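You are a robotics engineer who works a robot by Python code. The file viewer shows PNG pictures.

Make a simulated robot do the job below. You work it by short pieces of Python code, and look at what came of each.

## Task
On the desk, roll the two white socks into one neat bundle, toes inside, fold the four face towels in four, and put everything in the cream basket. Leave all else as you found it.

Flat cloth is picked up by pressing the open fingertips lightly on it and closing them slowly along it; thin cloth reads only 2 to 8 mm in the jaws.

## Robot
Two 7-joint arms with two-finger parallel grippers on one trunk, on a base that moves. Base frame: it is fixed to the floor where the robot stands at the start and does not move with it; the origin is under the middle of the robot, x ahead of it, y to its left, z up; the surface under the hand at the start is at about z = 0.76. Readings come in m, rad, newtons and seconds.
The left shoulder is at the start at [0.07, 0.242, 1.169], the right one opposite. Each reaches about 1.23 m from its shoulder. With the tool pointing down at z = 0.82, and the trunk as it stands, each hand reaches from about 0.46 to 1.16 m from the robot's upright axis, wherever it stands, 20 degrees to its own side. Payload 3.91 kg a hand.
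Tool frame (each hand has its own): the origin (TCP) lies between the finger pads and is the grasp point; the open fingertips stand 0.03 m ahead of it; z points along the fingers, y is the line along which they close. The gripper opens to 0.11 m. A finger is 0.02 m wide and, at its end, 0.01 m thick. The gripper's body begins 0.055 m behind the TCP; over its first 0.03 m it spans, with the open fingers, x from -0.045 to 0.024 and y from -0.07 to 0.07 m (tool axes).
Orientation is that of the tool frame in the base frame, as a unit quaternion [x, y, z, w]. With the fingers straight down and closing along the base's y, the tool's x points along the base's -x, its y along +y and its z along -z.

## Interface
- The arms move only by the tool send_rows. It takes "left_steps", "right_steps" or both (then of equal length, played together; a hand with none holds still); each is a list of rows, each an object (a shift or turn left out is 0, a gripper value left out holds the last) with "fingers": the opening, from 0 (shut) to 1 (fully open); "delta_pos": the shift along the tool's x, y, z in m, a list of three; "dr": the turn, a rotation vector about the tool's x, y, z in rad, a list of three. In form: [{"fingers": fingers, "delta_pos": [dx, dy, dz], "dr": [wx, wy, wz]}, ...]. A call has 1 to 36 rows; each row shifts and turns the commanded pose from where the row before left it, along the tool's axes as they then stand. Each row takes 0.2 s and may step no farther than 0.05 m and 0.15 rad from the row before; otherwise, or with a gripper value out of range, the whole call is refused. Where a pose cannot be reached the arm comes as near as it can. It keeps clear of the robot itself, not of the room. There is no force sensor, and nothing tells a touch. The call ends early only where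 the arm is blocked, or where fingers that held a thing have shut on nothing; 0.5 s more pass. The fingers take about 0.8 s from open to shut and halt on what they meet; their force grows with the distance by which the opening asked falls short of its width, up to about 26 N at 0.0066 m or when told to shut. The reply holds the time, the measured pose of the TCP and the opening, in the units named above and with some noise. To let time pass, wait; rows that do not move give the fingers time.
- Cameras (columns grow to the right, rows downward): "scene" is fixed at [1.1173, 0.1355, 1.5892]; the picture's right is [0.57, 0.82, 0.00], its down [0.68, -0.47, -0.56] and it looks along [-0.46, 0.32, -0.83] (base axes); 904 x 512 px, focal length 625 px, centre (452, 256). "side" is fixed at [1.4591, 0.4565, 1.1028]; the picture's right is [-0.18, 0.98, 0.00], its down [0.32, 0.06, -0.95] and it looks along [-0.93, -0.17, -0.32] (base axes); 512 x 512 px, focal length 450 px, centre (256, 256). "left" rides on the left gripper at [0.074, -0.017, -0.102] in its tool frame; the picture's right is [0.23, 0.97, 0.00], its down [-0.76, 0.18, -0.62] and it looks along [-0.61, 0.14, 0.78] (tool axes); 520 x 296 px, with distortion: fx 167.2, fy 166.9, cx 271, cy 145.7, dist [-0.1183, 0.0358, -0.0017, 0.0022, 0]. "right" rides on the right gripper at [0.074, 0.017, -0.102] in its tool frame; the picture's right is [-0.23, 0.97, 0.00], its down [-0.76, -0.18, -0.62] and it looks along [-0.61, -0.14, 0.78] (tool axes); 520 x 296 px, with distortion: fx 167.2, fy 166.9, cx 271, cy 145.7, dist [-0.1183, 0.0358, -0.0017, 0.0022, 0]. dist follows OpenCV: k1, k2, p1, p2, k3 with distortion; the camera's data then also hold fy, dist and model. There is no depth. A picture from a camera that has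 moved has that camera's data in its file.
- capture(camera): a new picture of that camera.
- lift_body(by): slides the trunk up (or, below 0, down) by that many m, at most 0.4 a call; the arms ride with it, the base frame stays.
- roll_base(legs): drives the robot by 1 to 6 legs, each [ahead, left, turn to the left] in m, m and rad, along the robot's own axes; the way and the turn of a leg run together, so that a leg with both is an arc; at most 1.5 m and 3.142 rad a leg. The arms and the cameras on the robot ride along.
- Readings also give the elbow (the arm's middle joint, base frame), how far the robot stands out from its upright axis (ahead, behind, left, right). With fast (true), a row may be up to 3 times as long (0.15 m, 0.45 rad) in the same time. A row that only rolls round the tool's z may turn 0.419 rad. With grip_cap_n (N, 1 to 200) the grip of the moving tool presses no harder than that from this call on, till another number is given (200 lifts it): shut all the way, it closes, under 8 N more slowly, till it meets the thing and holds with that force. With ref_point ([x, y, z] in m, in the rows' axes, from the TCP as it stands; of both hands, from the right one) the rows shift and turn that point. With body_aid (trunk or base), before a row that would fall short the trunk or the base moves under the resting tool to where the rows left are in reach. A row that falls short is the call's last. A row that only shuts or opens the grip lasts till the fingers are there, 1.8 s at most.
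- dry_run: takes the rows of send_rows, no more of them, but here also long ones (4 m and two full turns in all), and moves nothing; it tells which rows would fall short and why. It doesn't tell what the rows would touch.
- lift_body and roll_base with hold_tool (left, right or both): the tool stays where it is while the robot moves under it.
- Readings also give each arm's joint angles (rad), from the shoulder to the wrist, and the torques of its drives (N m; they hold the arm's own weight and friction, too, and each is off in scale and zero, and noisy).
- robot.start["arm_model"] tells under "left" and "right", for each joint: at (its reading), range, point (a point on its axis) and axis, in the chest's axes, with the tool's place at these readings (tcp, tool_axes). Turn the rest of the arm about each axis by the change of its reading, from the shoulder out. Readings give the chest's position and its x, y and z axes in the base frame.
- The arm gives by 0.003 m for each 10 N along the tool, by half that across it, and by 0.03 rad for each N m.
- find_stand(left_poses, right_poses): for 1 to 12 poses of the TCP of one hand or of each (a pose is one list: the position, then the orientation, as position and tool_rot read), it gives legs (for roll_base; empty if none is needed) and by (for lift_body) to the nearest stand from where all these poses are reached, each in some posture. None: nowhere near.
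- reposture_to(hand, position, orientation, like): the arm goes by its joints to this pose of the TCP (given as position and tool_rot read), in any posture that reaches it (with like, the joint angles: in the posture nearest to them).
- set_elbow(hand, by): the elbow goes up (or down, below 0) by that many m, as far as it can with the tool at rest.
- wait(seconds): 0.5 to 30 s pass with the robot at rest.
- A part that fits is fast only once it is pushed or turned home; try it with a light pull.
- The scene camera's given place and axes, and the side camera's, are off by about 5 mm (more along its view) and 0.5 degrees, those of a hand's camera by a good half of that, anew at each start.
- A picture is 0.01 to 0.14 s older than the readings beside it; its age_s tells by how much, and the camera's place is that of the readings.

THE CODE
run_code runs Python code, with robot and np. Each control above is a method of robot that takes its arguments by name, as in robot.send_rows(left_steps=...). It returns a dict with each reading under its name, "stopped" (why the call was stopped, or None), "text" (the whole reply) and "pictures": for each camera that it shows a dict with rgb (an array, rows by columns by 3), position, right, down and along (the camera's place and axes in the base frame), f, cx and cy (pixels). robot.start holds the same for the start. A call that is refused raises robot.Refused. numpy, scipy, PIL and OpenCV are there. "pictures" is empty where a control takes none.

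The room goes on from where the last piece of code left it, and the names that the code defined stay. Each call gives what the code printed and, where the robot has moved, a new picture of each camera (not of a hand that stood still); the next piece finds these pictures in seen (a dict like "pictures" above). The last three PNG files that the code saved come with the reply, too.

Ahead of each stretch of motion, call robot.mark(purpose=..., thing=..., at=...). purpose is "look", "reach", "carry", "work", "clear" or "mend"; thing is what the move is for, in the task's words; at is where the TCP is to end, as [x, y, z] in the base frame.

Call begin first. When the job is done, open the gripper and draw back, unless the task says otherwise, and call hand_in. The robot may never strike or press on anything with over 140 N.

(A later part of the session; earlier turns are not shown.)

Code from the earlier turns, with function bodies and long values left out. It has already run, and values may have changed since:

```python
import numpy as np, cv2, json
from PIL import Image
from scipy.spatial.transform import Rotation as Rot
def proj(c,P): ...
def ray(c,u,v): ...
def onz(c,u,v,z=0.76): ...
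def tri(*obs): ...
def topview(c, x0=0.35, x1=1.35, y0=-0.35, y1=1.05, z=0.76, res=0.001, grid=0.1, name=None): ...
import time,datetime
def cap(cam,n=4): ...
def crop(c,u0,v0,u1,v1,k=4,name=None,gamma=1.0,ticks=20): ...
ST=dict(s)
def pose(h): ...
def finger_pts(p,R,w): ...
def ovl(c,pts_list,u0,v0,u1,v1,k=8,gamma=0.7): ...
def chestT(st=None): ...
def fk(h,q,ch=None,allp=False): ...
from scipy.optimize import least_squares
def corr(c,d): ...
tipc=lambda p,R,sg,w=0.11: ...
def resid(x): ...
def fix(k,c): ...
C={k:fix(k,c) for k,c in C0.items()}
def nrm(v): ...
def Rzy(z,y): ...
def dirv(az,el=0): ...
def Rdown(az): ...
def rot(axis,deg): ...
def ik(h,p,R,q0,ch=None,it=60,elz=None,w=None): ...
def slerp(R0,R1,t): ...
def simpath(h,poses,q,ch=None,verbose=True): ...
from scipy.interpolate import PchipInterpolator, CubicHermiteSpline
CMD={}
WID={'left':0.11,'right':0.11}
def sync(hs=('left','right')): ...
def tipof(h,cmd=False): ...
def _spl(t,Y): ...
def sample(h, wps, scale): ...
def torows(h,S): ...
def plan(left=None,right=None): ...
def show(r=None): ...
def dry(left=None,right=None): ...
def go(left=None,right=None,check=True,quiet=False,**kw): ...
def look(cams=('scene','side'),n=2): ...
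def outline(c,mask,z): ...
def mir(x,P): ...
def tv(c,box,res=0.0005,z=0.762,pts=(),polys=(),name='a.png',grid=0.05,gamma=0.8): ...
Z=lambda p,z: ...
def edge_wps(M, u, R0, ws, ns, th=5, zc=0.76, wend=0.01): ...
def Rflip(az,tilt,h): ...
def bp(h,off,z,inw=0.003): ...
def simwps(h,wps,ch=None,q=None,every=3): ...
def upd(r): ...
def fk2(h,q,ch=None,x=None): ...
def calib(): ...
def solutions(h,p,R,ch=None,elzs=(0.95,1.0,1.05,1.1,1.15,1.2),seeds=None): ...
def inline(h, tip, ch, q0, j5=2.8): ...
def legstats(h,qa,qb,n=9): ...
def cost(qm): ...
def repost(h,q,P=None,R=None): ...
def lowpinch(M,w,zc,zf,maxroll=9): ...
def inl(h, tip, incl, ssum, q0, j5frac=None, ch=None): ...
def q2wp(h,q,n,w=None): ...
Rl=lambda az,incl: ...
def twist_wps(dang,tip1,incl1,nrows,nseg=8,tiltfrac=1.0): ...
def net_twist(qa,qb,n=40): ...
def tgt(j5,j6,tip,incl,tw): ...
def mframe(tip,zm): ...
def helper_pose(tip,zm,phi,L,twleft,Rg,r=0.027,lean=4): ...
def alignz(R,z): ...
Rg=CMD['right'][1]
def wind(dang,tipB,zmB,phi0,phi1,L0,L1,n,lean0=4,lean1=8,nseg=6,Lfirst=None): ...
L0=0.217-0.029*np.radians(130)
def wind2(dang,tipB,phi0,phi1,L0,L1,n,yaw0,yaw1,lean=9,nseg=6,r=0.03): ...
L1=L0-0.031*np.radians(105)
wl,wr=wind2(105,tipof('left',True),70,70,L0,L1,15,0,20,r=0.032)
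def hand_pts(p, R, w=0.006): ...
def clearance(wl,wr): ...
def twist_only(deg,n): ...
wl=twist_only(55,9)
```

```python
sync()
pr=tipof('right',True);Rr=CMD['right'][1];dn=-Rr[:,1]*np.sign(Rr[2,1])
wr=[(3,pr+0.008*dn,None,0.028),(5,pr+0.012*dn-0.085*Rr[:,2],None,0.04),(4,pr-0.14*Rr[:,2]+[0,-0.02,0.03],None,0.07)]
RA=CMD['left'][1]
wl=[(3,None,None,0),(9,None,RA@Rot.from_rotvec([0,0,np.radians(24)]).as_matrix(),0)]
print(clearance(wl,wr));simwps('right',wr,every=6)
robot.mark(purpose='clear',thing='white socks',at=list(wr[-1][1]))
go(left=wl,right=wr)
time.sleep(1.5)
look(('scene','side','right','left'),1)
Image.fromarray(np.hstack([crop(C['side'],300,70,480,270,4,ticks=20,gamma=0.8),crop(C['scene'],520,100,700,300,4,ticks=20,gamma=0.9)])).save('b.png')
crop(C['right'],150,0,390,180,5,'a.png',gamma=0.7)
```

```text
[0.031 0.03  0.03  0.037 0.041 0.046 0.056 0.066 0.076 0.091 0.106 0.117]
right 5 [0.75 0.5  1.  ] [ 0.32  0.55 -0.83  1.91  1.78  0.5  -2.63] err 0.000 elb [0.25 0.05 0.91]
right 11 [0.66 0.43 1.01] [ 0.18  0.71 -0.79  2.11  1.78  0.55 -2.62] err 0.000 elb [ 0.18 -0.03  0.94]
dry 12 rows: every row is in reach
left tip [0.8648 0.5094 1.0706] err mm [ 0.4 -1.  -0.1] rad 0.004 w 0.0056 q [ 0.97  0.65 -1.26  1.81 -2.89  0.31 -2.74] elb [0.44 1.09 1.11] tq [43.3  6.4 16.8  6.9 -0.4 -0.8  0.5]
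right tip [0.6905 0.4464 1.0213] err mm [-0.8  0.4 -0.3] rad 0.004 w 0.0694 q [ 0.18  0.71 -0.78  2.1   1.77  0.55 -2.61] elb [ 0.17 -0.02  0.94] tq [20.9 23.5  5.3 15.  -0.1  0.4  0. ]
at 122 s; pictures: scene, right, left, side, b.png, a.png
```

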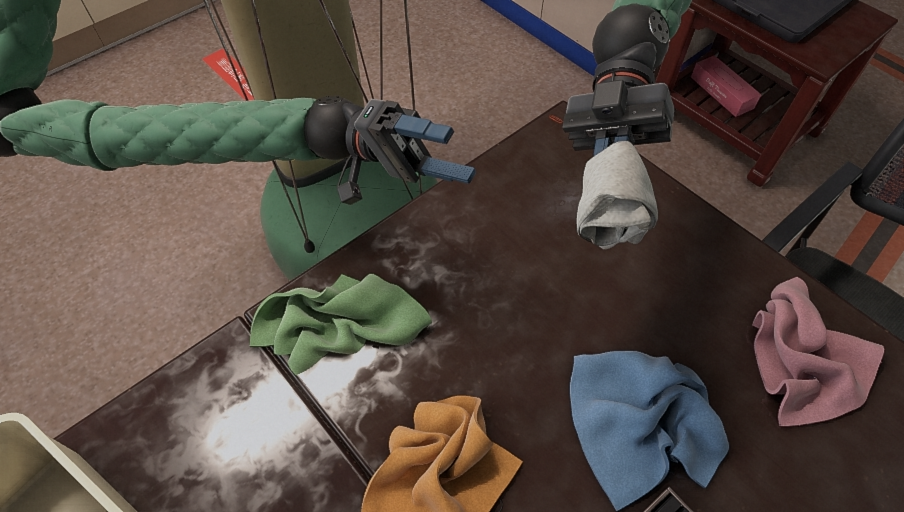

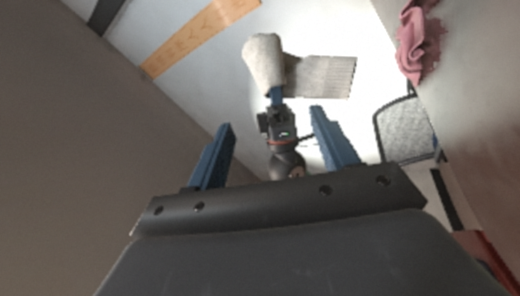

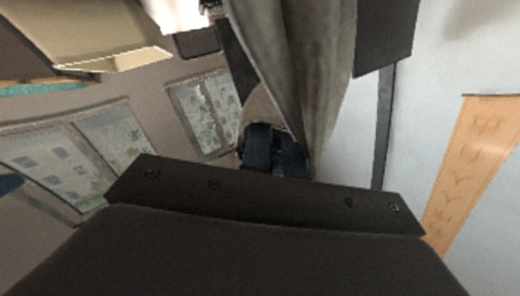

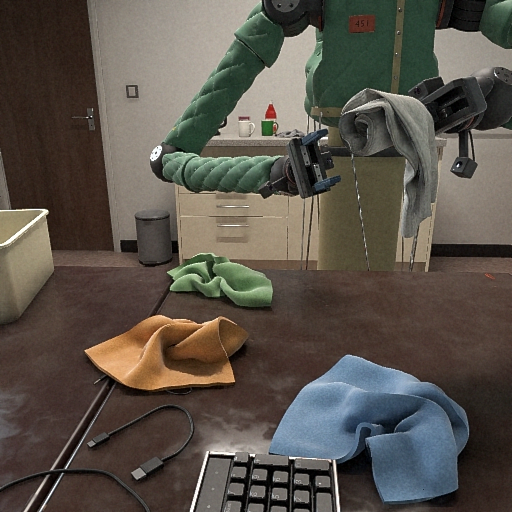

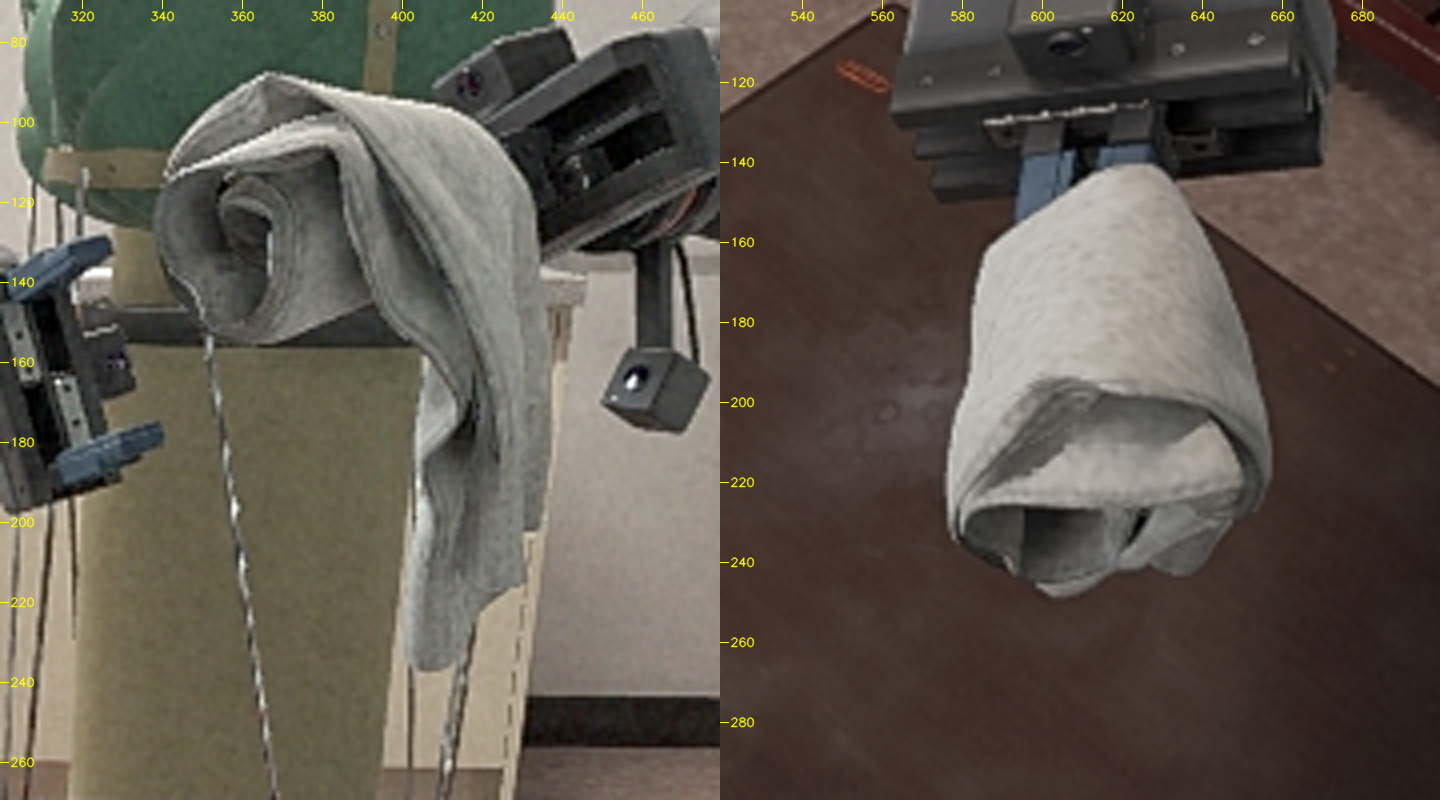

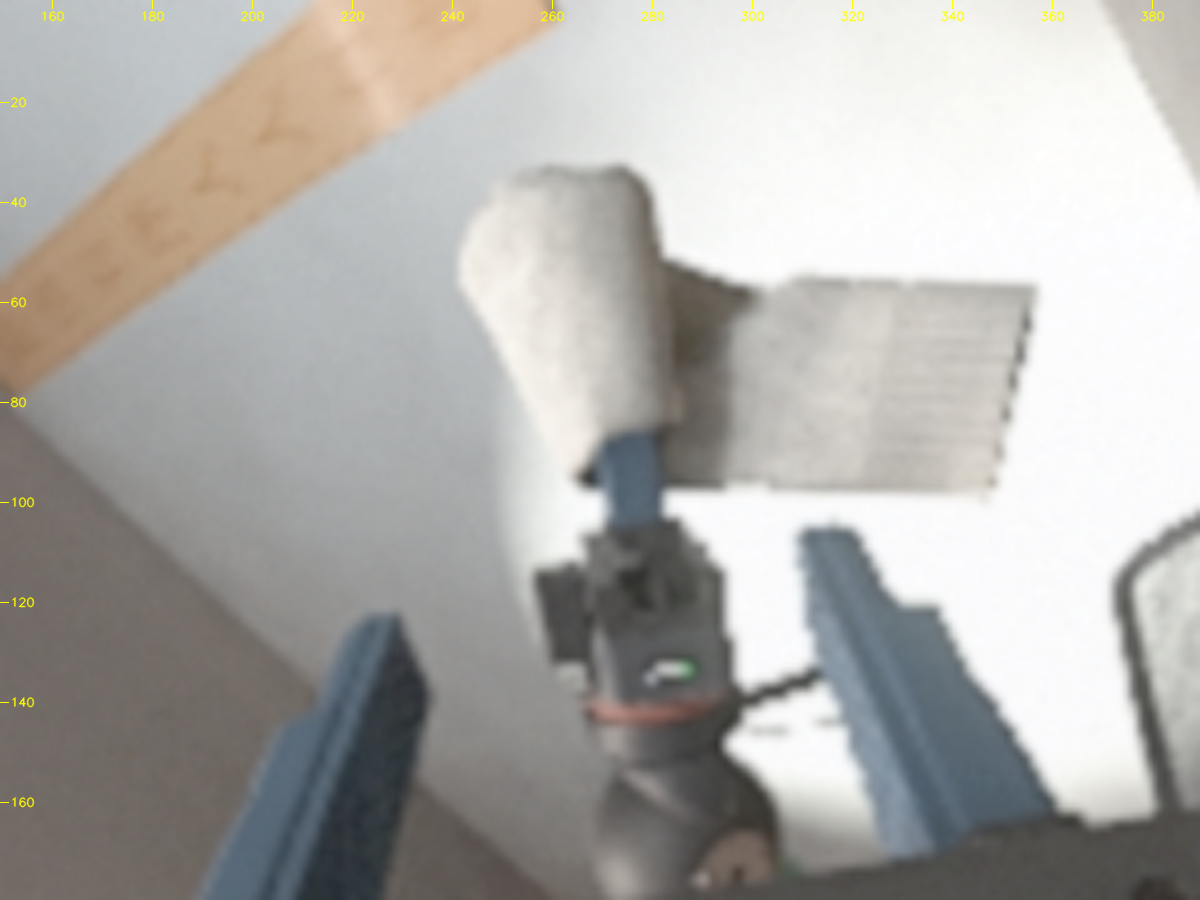

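```python
sync();tm=tipof('left');zm=CMD['left'][1][:,2];E,sp,up=mframe(tm,zm)
def mc(P): d=P-tm; return np.round([d@zm,d@sp,d@up],3)
for n,o in dict(Bleft=dict(side=(341,115),scene=(581,228)),Btop=dict(side=(384,107),scene=(648,225)),Atop=dict(side=(367,88),scene=(608,195)),
   bottom=dict(side=(362,155),scene=(607,247)),Bcuff_o=dict(side=(408,237),right=(356,57)),Bcuff_i=dict(side=(430,215),right=(348,98))).items():
    P,res=tri(*[(C[k],*uv) for k,uv in o.items()]);print(n,mc(P),res)
# end-on view of the plane 2 cm beyond the fingertips
def planeview(c,o,ax,ay,half=0.08,res=0.0002):
    g=np.arange(-half,half,res);A,B=np.meshgrid(g,-g);P=o+A[...,None]*ax+B[...,None]*ay
    uv=proj(c,P).astype(np.float32);im=cv2.remap(c['rgb'],uv[...,0],uv[...,1],cv2.INTER_CUBIC)
    for k in np.arange(-0.06,0.061,0.02):
        i=int((k+half)/res);cv2.line(im,(i,0),(i,12),(255,255,0));cv2.line(im,(0,i),(12,i),(255,255,0))
    n=int(half/res);cv2.drawMarker(im,(n,n),(255,0,0));return im
look(('side','scene'),3)
Image.fromarray(np.hstack([planeview(C['side'],tm+0.028*zm,sp,up),planeview(C['scene'],tm+0.028*zm,sp,up)])).save('a.png')
```

```text
Bleft [ 0.048 -0.021  0.025] [0.0041 0.0041]
Btop [0.037 0.041 0.033] [0.0021 0.0021]
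Atop [ 0.021 -0.003  0.051] [0.0039 0.0039]
bottom [ 0.043  0.01  -0.021] [0.0009 0.0009]
Bcuff_o [-0.015  0.029 -0.141] [0.0013 0.0013]
Bcuff_i [-0.079  0.014 -0.13 ] [0.0042 0.0042]
at 122 s; pictures: a.png
```

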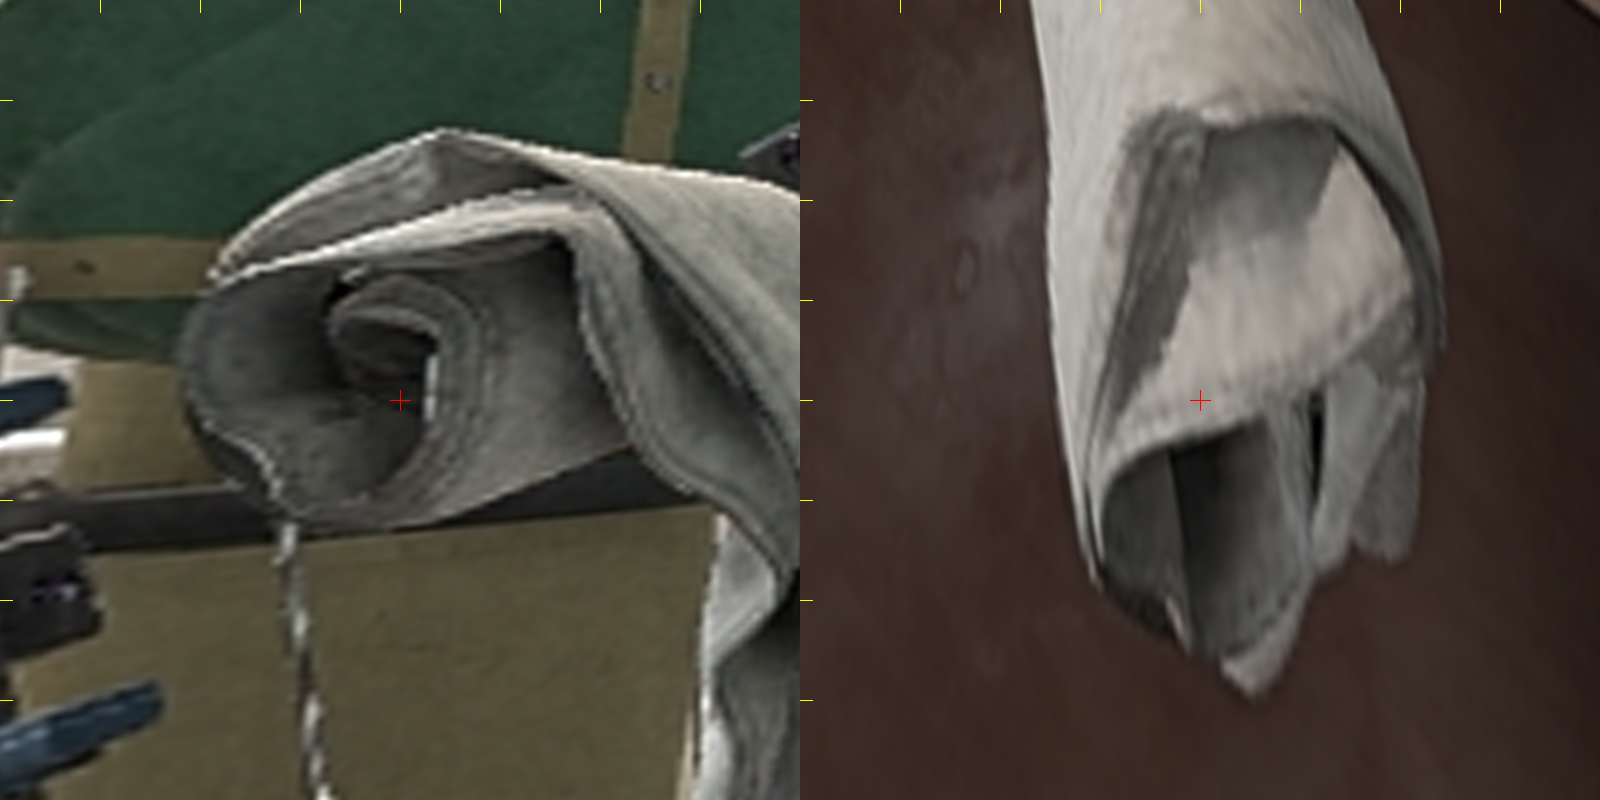

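```python
def holder(tm,zm,beta,depth,ax=0.021):
    E,sp,up=mframe(tm,zm);b=np.radians(beta)
    f=-np.cos(b)*up-np.sin(b)*sp;R=np.c_[zm,np.cross(f,zm),f]
    return tm+ax*zm+depth*f,R
tm2=np.array([0.82,0.48,1.0]);zm2=dirv(-52,-8)
RA=CMD['left'][1]
pH,RH=holder(tm2,zm2,40,0.018);pP,_=holder(tm2,zm2,40,-0.085)
Rr=CMD['right'][1];pr=tipof('right',True)
wr=[(7,[0.76,0.36,1.10],slerp(Rr,RH,0.42),0.11),(10,pP+0.01*zm2,RH,0.11)]
wl=[(5,None,None,0),(10,tm2,alignz(RA,zm2),0),(2,None,None,0)]
print(np.degrees(Rot.from_matrix(RH@Rr.T).magnitude()));print(clearance(wl,wr))
q,_=simwps('right',wr+[(5,pH,RH,0.11)],every=3);simwps('left',wl,every=6);dry(wl,wr)
```

```text
149.31055434962198
[0.12  0.127 0.137 0.149 0.16  0.157 0.148 0.133 0.116 0.1   0.085 0.076
 0.074 0.077 0.081 0.086 0.09 ]
right 2 [0.69 0.39 1.06] [ 0.68  1.02 -1.18  2.24  2.63  0.65 -3.  ] err 0.000 elb [ 0.29 -0.14  1.12]
right 5 [0.73 0.35 1.11] [ 1.49  1.14 -1.96  2.2   2.86  0.5  -3.  ] err 0.139 elb [ 0.34 -0.17  1.32]
right 8 [0.78 0.36 1.13] [ 2.22  0.64 -2.56  1.96  1.71 -0.46 -0.99] err 0.000 elb [0.46 0.   1.6 ]
right 11 [0.84 0.42 1.12] [ 2.02  0.39 -2.39  1.52  2.24 -1.14 -1.45] err 0.000 elb [0.55 0.13 1.55]
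right 14 [0.89 0.48 1.1 ] [ 1.83  0.1  -2.4   1.03  2.38 -1.68 -1.65] err 0.000 elb [0.61 0.28 1.47]
right 17 [0.9  0.49 1.07] [ 1.76  0.03 -2.42  0.9   2.38 -1.79 -1.7 ] err 0.000 elb [0.62 0.32 1.43]
right 20 [0.85 0.47 1.02] [ 1.76  0.1  -2.44  1.09  2.36 -1.66 -1.62] err 0.000 elb [0.62 0.28 1.43]
right 21 [0.84 0.47 1.01] [ 1.76  0.11 -2.45  1.12  2.36 -1.63 -1.61] err 0.000 elb [0.62 0.27 1.43]
left 5 [0.84 0.53 1.07] [ 0.95  0.64 -1.24  1.81 -2.86  0.31 -2.79] err 0.000 elb [0.45 1.09 1.1 ]
left 11 [0.81 0.51 1.02] [ 0.81  0.61 -1.17  1.8  -2.86  0.25 -2.91] err 0.000 elb [0.42 1.07 1.05]
left 16 [0.8 0.5 1. ] [ 0.77  0.59 -1.16  1.8  -2.86  0.22 -2.94] err 0.000 elb [0.41 1.07 1.03]
dry 22 rows: right hand would fall short: row 7, 8, 9, 10, 11, 12, 13, 14, 15, 16, 17, 18, 19, 20, 21, 22 (row 7: joint 3, 5 at its end (1 is at the shoulder); short by 0.007 m and 0.052 rad; another posture of the arm reaches the last pose; with body_aid the robot looks for a place from which the rows are in reach)
at 122 s; pictures: scene, side
```

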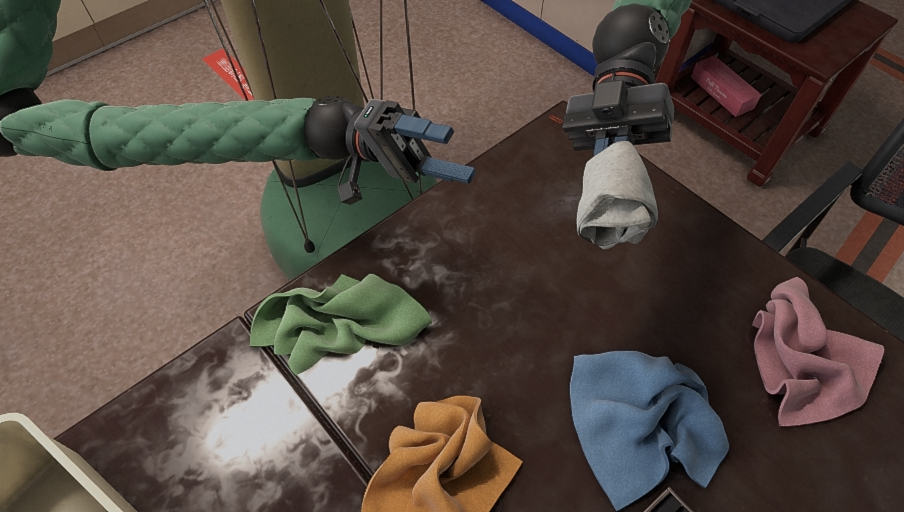

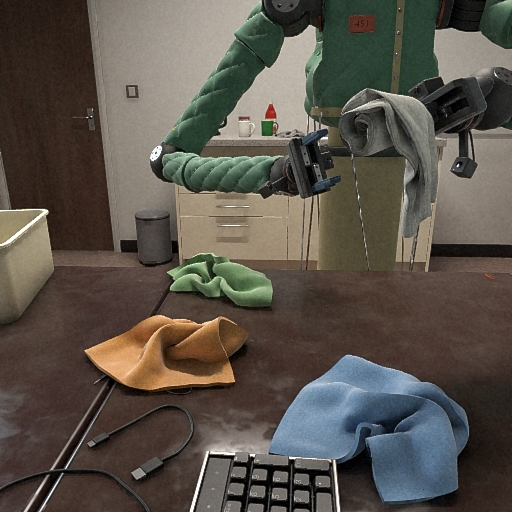

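```python
def jpath(h,qs,ns,w=None,k=4):
    # smooth joint path through postures -> dense waypoints
    q0=np.array(ST[h+'_joint angles']);Q=np.array([q0]+list(qs));T=np.r_[0,np.cumsum(ns)]
    f=PchipInterpolator(T,Q,axis=0) if len(Q)>2 else (lambda t:Q[0]+(Q[1]-Q[0])*t/T[-1])
    m=max(2,int(T[-1]/2));ts=np.linspace(0,T[-1],m+1)[1:]
    P0_,R0_=fk2(h,q0)[:2];dP=CMD[h][0]-P0_
    out=[]
    for t in ts:
        P,Rt=fk2(h,f(t))[:2];ww=None if w is None else WID[h]+(w-WID[h])*min(1,1.5*t/T[-1])
        out.append((T[-1]/m,P+0.03*Rt[:,2]+dP*(1-t/T[-1]),Rt,ww))
    return out
qP,e,el=ik('right',pP+0.01*zm2-0.03*RH[:,2],RH,[1.76,0.03,-2.42,0.9,2.38,-1.79,-1.7],it=200,elz=1.39);print(np.round(qP,2),e,el)
pm=np.array([0.76,0.34,1.12]);Rm_=Rzy(dirv(55,-35),-up);
qM=0.5*(np.array(ST['right_joint angles'])+qP)
def f(x):
    P,Rt,_,_=fk2('right',np.r_[x,qM[4:]]);return np.r_[P+0.03*Rt[:,2]-pm,0.02*(x-qM[:4])]
qM[:4]=least_squares(f,qM[:4]).x;print(np.round(qM,2))
wr=jpath('right',[qM,qP],[10,12],w=0.11)
wl=[(4,None,None,0),(12,tm2,alignz(RA,zm2),0),(6,None,None,0)]
print(clearance(wl,wr));q,_=simwps('right',wr+[(5,pH,RH,0.11)],every=3);dry(wl,wr)
```

```text
[ 1.67  0.1  -2.16  0.87  2.15 -1.91 -1.62] 1.5358872914496176e-07 [0.62125934 0.28552984 1.3899992 ]
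[ 1.12  1.13 -1.25  1.95  1.96 -0.68 -2.12]
[0.103 0.095 0.101 0.113 0.129 0.142 0.154 0.167 0.18  0.18  0.176 0.168
 0.155 0.14  0.123 0.107 0.092 0.08  0.073 0.069 0.074 0.09 ]
right 2 [0.72 0.41 1.09] [ 0.47  0.92 -0.84  2.09  1.98  0.13 -2.62] err 0.000 elb [ 0.26 -0.11  1.06]
right 5 [0.75 0.37 1.14] [ 0.97  1.11 -1.24  2.04  2.16 -0.13 -2.53] err 0.000 elb [ 0.31 -0.16  1.21]
right 8 [0.75 0.33 1.14] [ 1.3   1.15 -1.5   1.98  2.09 -0.46 -2.26] err 0.000 elb [ 0.33 -0.17  1.29]
right 11 [0.75 0.3  1.11] [ 1.41  1.11 -1.59  1.87  2.08 -0.82 -2.08] err 0.000 elb [ 0.36 -0.16  1.31]
right 14 [0.79 0.31 1.07] [ 1.49  0.93 -1.69  1.66  2.09 -1.17 -1.92] err 0.000 elb [ 0.43 -0.1   1.32]
right 17 [0.84 0.35 1.05] [ 1.55  0.65 -1.81  1.36  2.09 -1.53 -1.77] err 0.000 elb [0.54 0.01 1.34]
right 20 [0.89 0.46 1.07] [ 1.61  0.25 -1.96  0.99  2.03 -1.88 -1.61] err 0.000 elb [0.61 0.21 1.36]
right 23 [0.88 0.48 1.06] [ 1.6   0.18 -2.    0.96  2.02 -1.93 -1.54] err 0.000 elb [0.62 0.25 1.36]
right 26 [0.84 0.47 1.01] [ 1.57  0.25 -2.02  1.12  2.   -1.84 -1.46] err 0.000 elb [0.61 0.21 1.34]
dry 29 rows: every row is in reach
at 122 s; pictures: scene, side
```

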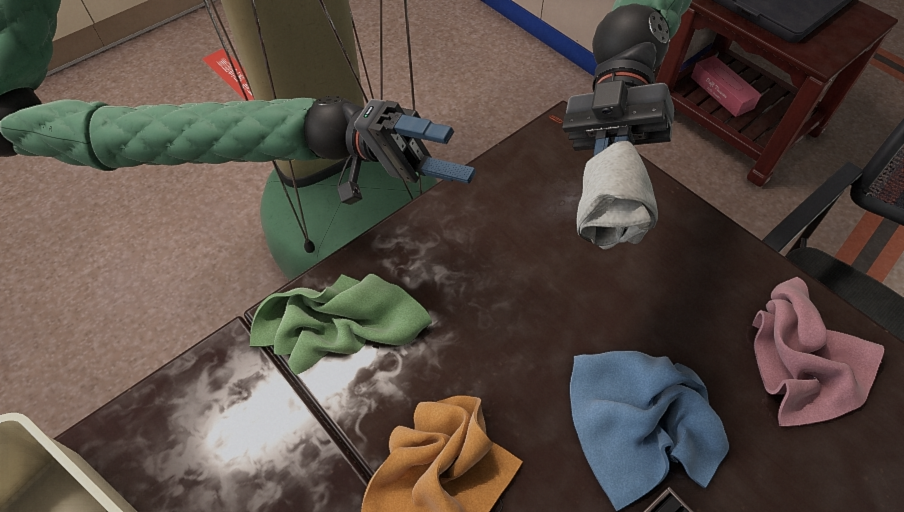

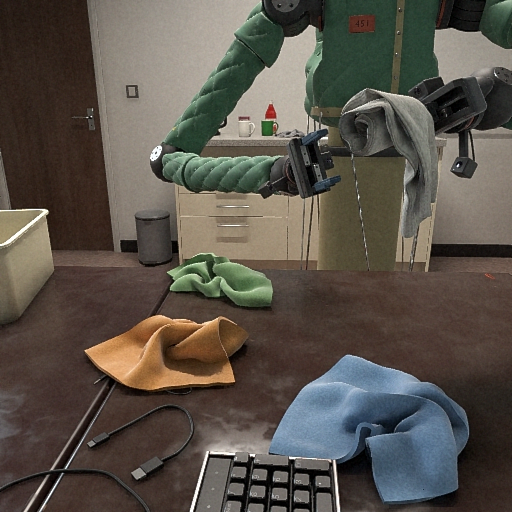

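```python
pP,_=holder(tm2,zm2,40,-0.02,ax=0.11)
qP,e,el=ik('right',pP-0.03*RH[:,2],RH,qP,it=200,elz=1.38);print(np.round(qP,2),e,el)
pm=np.array([0.76,0.34,1.09]);qM=0.5*(np.array(ST['right_joint angles'])+qP);qM[:4]=least_squares(f,qM[:4]).x
wr=jpath('right',[qM,qP],[10,10],w=0.11)+[(5,pH,RH,0.11)]
wl=[(3,None,None,0),(12,tm2,alignz(RA,zm2),0),(10,None,None,0)]
print(clearance(wl,wr))
robot.mark(purpose='reach',thing='sock bundle',at=list(pH-0.03*RH[:,2]))
go(left=wl,right=wr)
look(('scene','side','right','left'),1)
Image.fromarray(np.hstack([crop(C['side'],260,90,460,300,4,ticks=20,gamma=0.8),crop(C['right'],150,20,390,230,4,gamma=0.7)])).save('b.png')
```

```text
[ 1.67  0.13 -2.35  0.86  2.22 -1.8  -1.75] 5.176670937809596e-06 [0.62049071 0.26366824 1.37998584]
[0.106 0.105 0.113 0.126 0.134 0.141 0.15  0.159 0.167 0.162 0.154 0.14
 0.121 0.106 0.098 0.099 0.104 0.113 0.104 0.112 0.097 0.078 0.06  0.049
 0.043]
dry 48 rows: every row is in reach
left tip [0.8201 0.4806 1.0001] err mm [0.2 0.6 0.2] rad 0.004 w 0.0056 q [ 0.78  0.6  -1.18  1.81 -2.89  0.23 -2.91] elb [0.4  1.07 1.04] tq [39.   7.9 16.4  8.7 -0.3 -0.9  0.3]
right tip [0.8229 0.4582 0.9832] err mm [ 0.5  0.2 -0.3] rad 0.006 w 0.1085 q [ 1.56  0.26 -1.99  1.14  1.98 -1.85 -1.45] elb [0.6  0.2  1.34] tq [56.3  3.3  9.2 -5.7  0.6 -0.5 -0.2]
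at 134 s; pictures: scene, right, left, side, b.png
```

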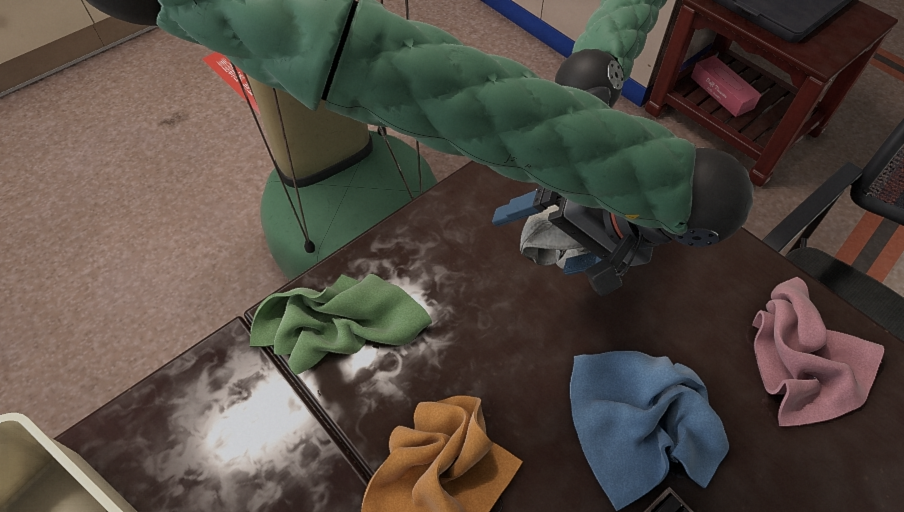

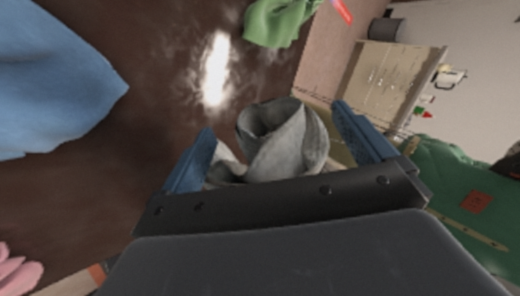

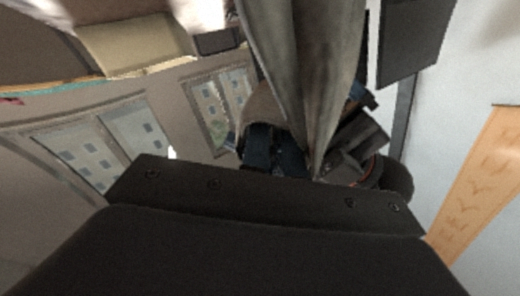

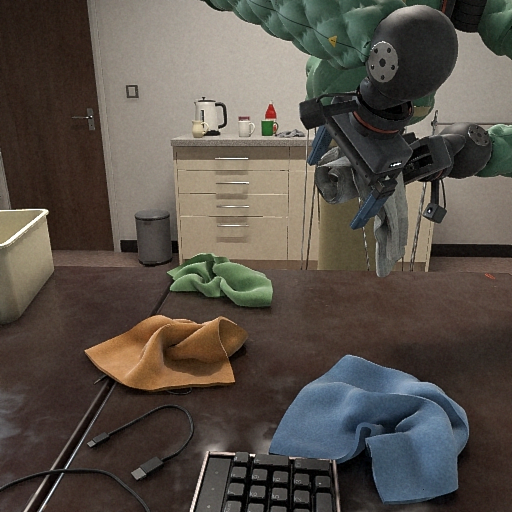

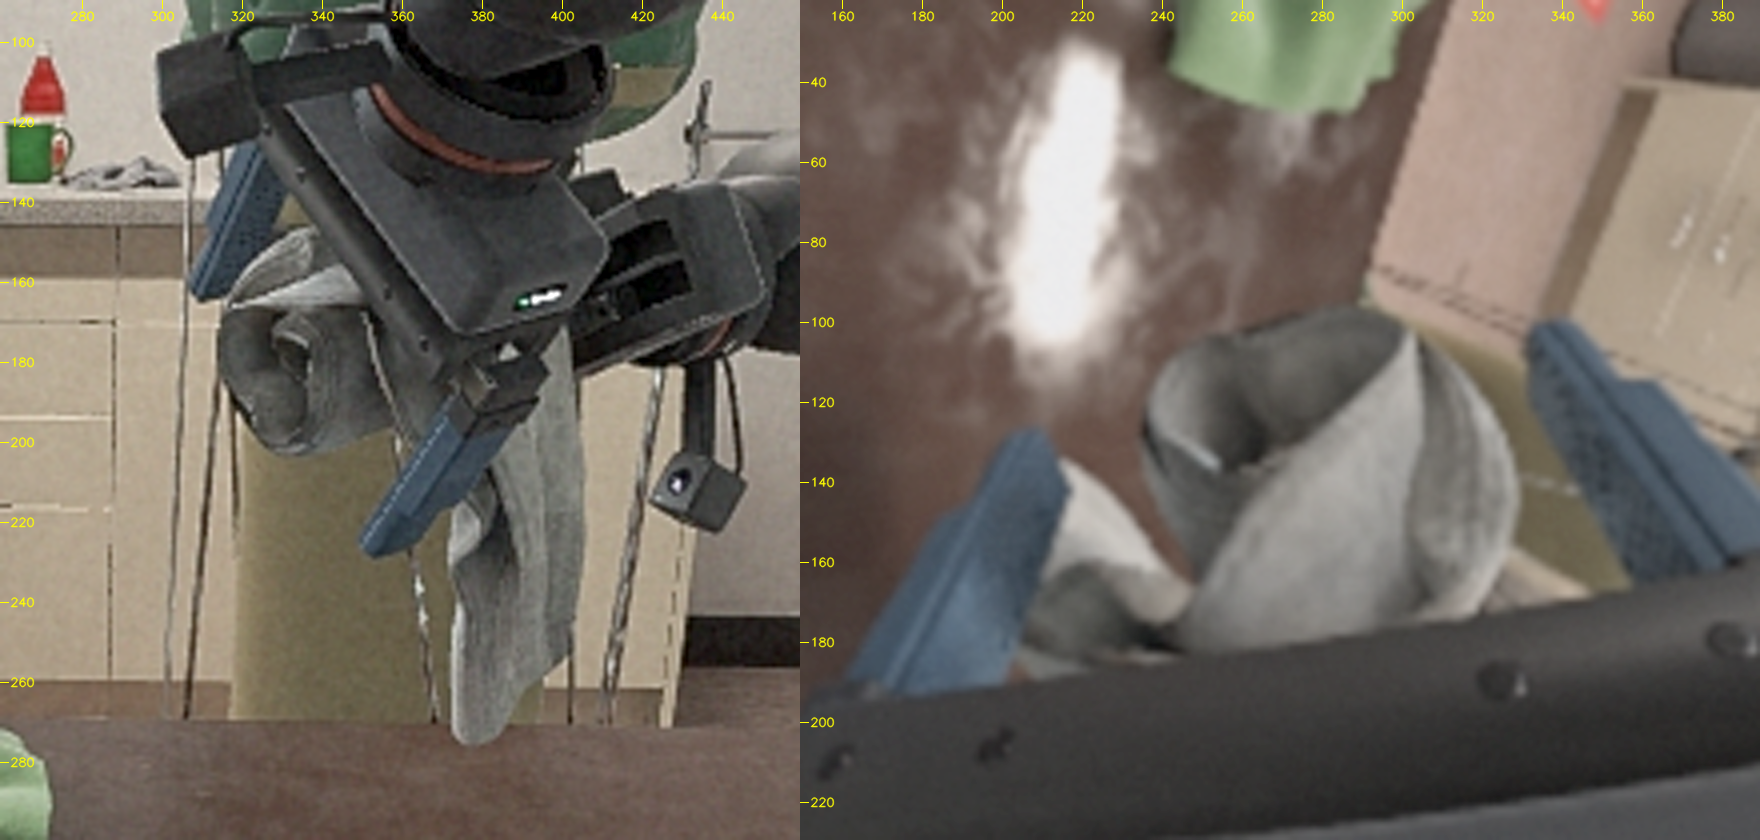

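```python
def plan(left=None,right=None):
    H={h:list(w) for h,w in(('left',left),('right',right)) if w}
    tot=max(sum(x[0] for x in w) for w in H.values())
    for h in H:
        d=tot-sum(x[0] for x in H[h])
        if d>1e-6: H[h]=H[h]+[(d,None,None,None)]
    F=12;D={h:sample(h,w,F) for h,w in H.items()};n=len(next(iter(D.values())));cost=np.full(n,1.0/F)
    for h in D:
        p,R=CMD[h]
        for i,(pk,Rk,w) in enumerate(D[h]):
            cost[i]=max(cost[i],np.linalg.norm(pk-p)/0.046,Rot.from_matrix(R.T@Rk).magnitude()/0.138);p,R=pk,Rk
    cum=np.r_[0,np.cumsum(cost)];N=int(np.ceil(cum[-1]-1e-6))
    while True:
        S={}
        for h in D:
            full=[(CMD[h][0],CMD[h][1],WID[h])]+D[h];S[h]=[]
            for k in range(1,N+1):
                x=np.interp(cum[-1]*k/N,cum,np.arange(n+1));i=min(int(x),n-1);t=x-i;a,b=full[i],full[i+1]
                S[h].append((a[0]+(b[0]-a[0])*t,slerp(a[1],b[1],t),a[2]+(b[2]-a[2])*t))
        RW={h:torows(h,S[h]) for h in S}
        if max(v[1] for v in RW.values())<=1: break
        N+=1
    return S,{h:v[0] for h,v in RW.items()}
sync()
pH2,_=holder(tipof('left'),CMD['left'][1][:,2],40,0.020,ax=0.018)
go(right=[(3,pH2,None,0.07),(4,None,None,0.024)],grip_cap_n=8)
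look(('side','right'),1)
Image.fromarray(np.hstack([crop(C['side'],260,90,460,300,4,ticks=20,gamma=0.8),crop(C['right'],150,20,390,230,4,gamma=0.7)])).save('b.png')
```

```text
dry 7 rows: every row is in reach
left tip [0.8202 0.4813 0.9996] err mm [ 0.   0.7 -0.5] rad 0.002 w 0.006 q [ 0.78  0.6  -1.17  1.81 -2.89  0.23 -2.91] elb [0.4  1.07 1.04] tq [40.2  5.4 16.8  9.2 -0.2 -1.4  0.4]
right tip [0.8199 0.4595 0.982 ] err mm [ 0.2 -1.  -0.3] rad 0.007 w 0.0252 q [ 1.56  0.27 -2.    1.15  1.98 -1.84 -1.44] elb [0.6  0.2  1.34] tq [54.4  1.8  8.4 -6.   0.8 -0.2 -0.1]
at 143 s; pictures: scene, right, side, b.png
```

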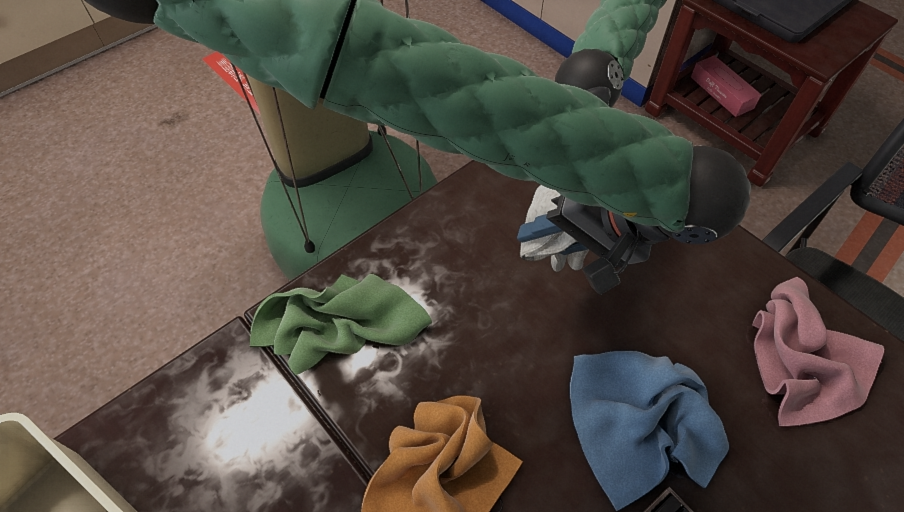

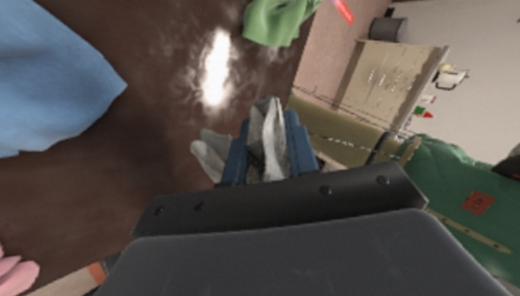

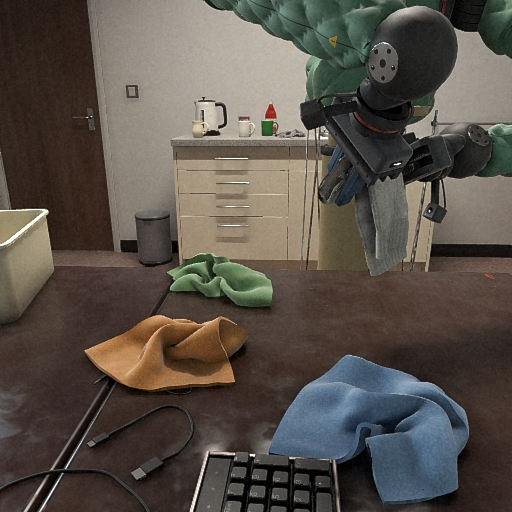

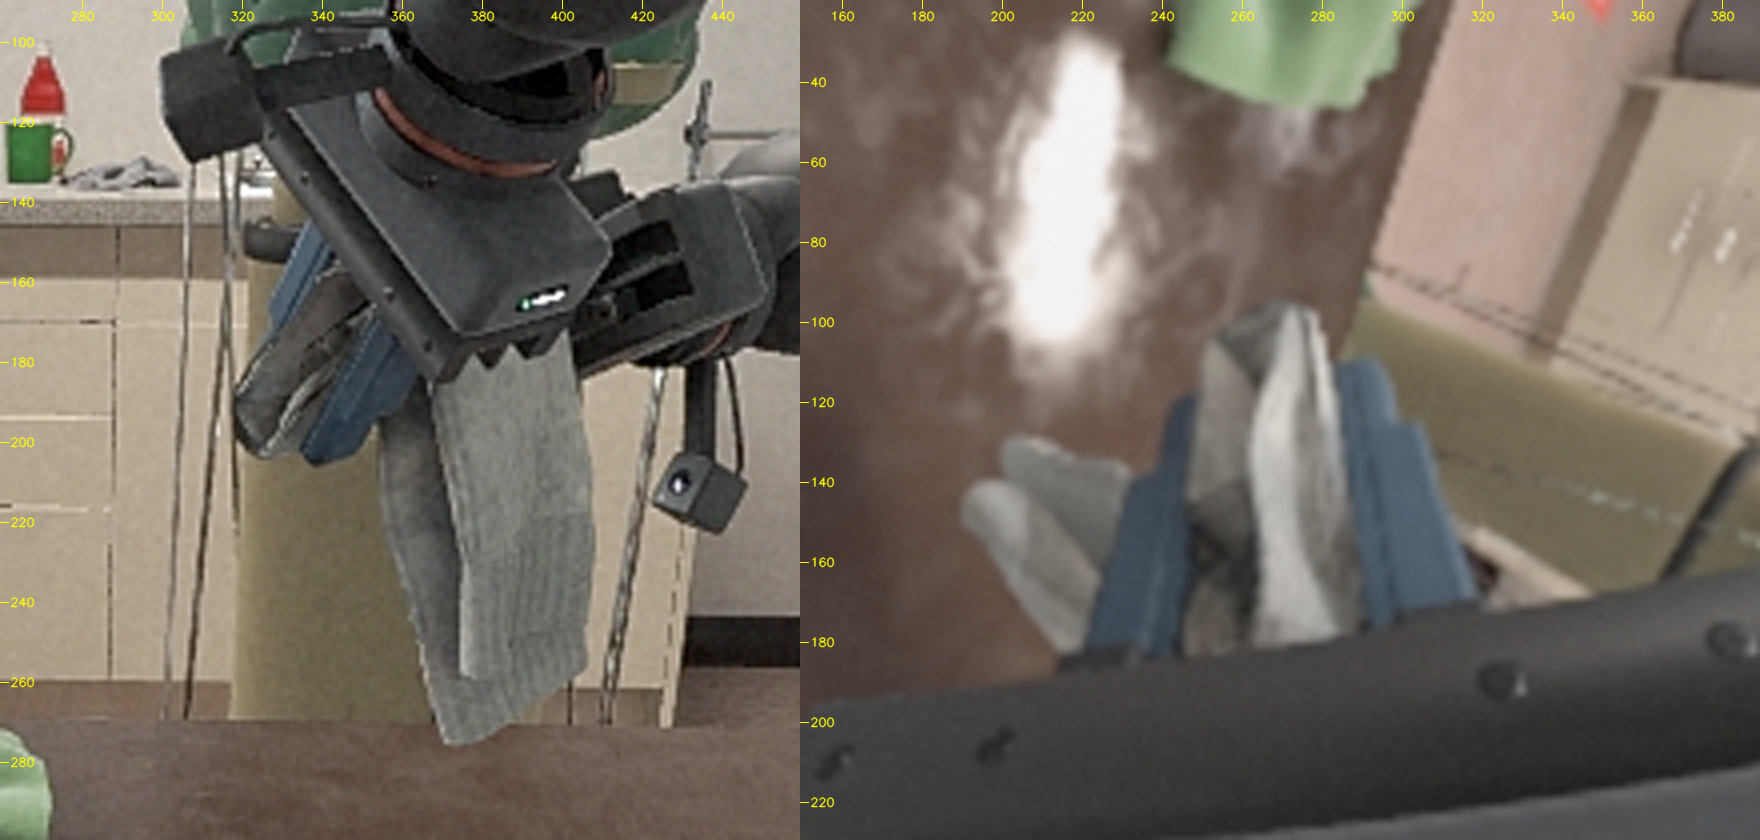

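```python
r=upd(robot.send_rows(right_steps=[{'fingers':0}]));WID['right']=0;print(r['stopped'],ST['right_grip_width'])
tm=tipof('left',True);zm=CMD['left'][1][:,2]
robot.mark(purpose='clear',thing='sock bundle',at=list(tm-0.13*zm))
go(left=[(3,None,None,0.013),(5,tm-0.035*zm,None,0.013)])
look(('side','right','left'),1)
Image.fromarray(np.hstack([crop(C['side'],260,90,460,300,4,ticks=20,gamma=0.8),crop(C['left'],150,0,390,210,4,gamma=0.6)])).save('b.png')
```

```text
None 0.0246
dry 8 rows: every row is in reach
left tip [0.7987 0.5082 1.0046] err mm [-0.   0.4 -0.6] rad 0.006 w 0.0125 q [ 0.75  0.66 -1.16  1.87 -2.88  0.22 -2.91] elb [0.38 1.1  1.05] tq [36.   7.  16.3  8.8 -0.1 -1.   0.3]
right tip [0.8196 0.4597 0.9822] err mm [ 0.  -0.8 -0.1] rad 0.008 w 0.0078 q [ 1.56  0.27 -2.    1.15  1.98 -1.84 -1.45] elb [0.6  0.2  1.34] tq [56.1  3.   9.5 -5.   0.7 -0.3 -0.2]
at 146 s; pictures: scene, right, left, side, b.png
```

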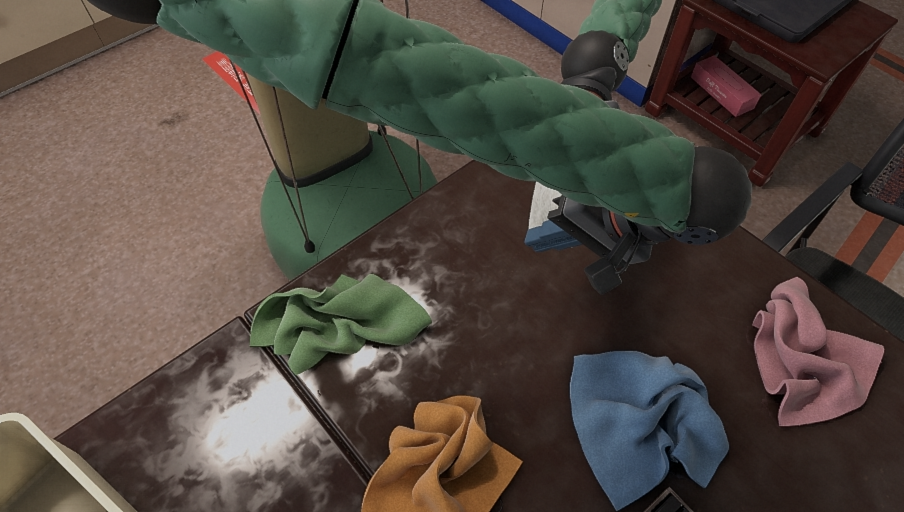

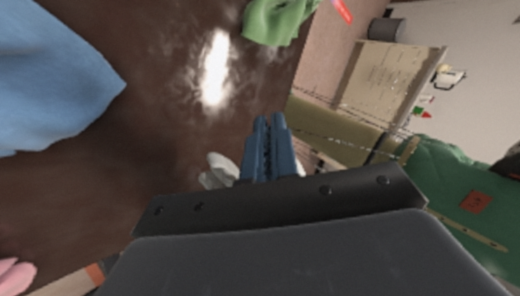

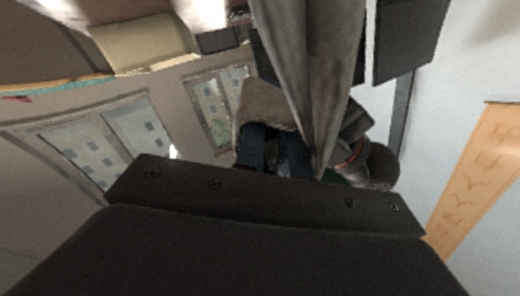

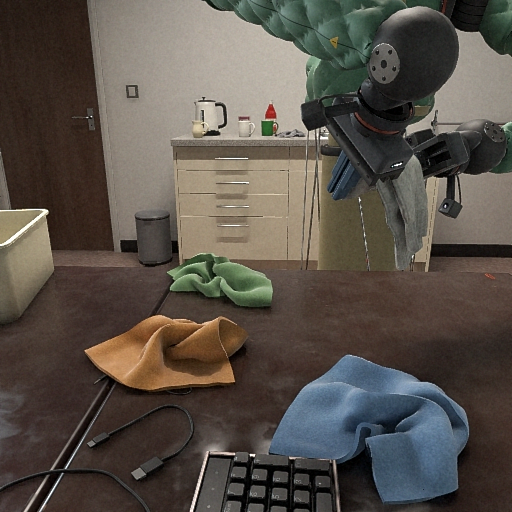

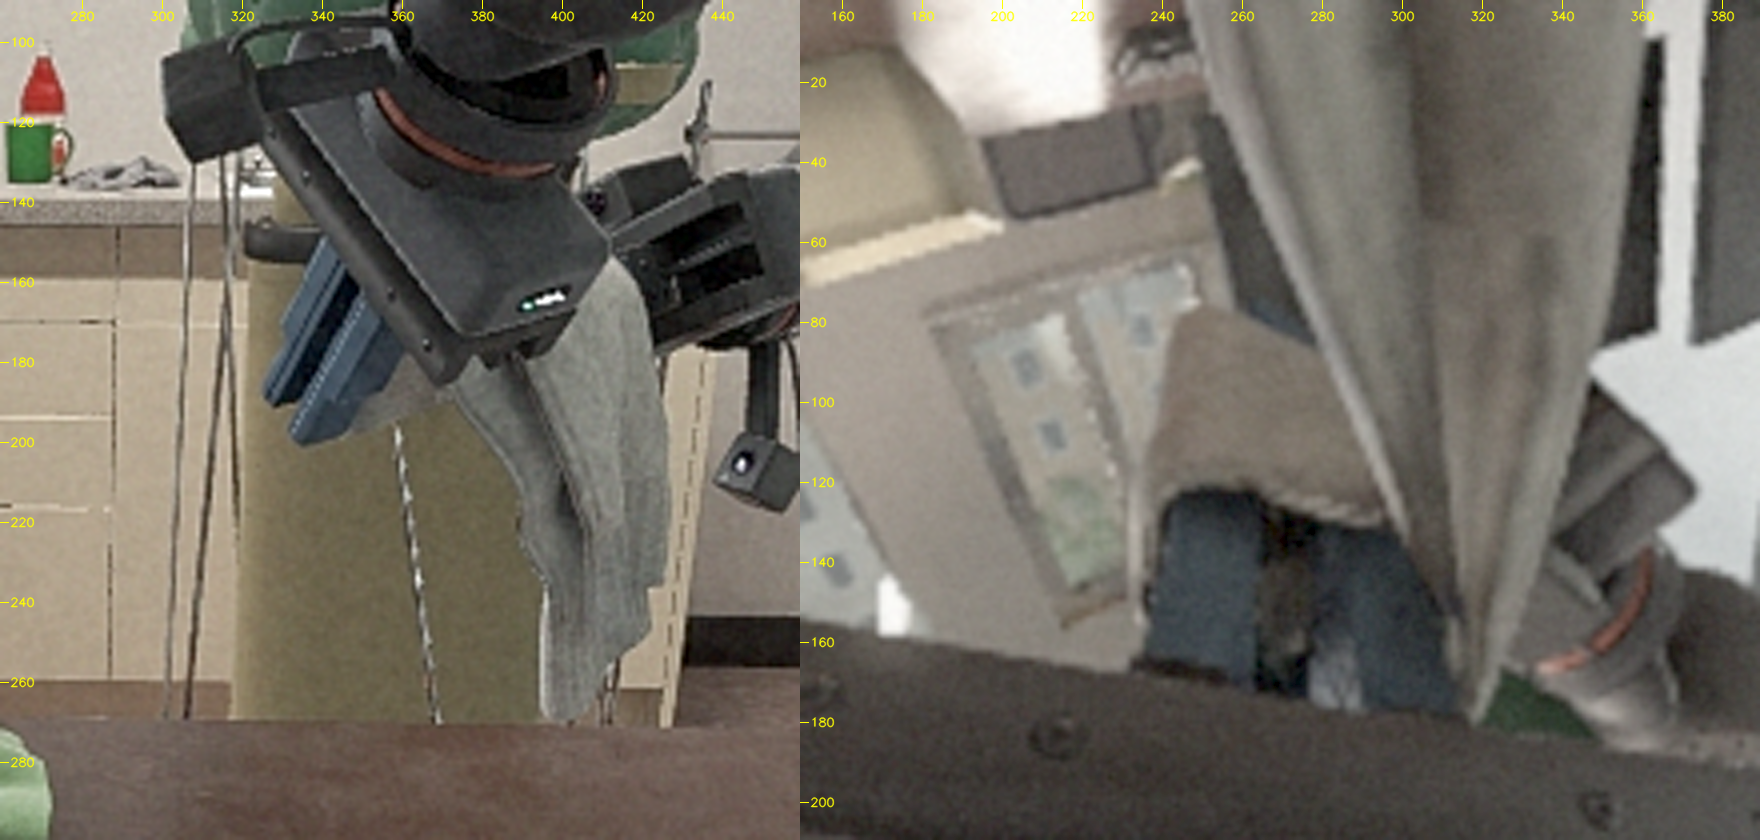

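```python
robot.mark(purpose='mend',thing='sock bundle',at=list(tm-0.03*zm))
go(right=[(4,None,None,0.085),(6,None,None,0.085)],left=[(4,None,None,0.013),(3,tm-0.015*zm,None,0.02),(3,tm-0.001*zm,None,0.024)])
r=upd(robot.send_rows(left_steps=[{'fingers':0.024/0.11}]));print(r['stopped'],ST['left_grip_width'])
look(('side','right','left'),1)
Image.fromarray(np.hstack([crop(C['side'],260,90,460,300,3,ticks=20,gamma=0.8),crop(C['left'],180,0,390,210,3,gamma=0.6),crop(C['right'],170,20,380,230,3,gamma=0.7)])).save('b.png')
```

```text
dry 10 rows: every row is in reach
left tip [0.8192 0.4819 0.9996] err mm [-0.2  0.6 -0.7] rad 0.007 w 0.023 q [ 0.78  0.6  -1.17  1.8  -2.88  0.22 -2.92] elb [0.4  1.07 1.04] tq [39.4  6.  16.8 10.  -0.1 -0.8  0.4]
right tip [0.8196 0.4605 0.9823] err mm [-0.1  0.1 -0. ] rad 0.004 w 0.0853 q [ 1.56  0.26 -1.99  1.15  1.98 -1.84 -1.44] elb [0.6  0.2  1.34] tq [56.1  3.5  9.7 -6.2  0.6 -0.3 -0.2]
None 0.023
at 150 s; pictures: scene, right, left, side, b.png
```

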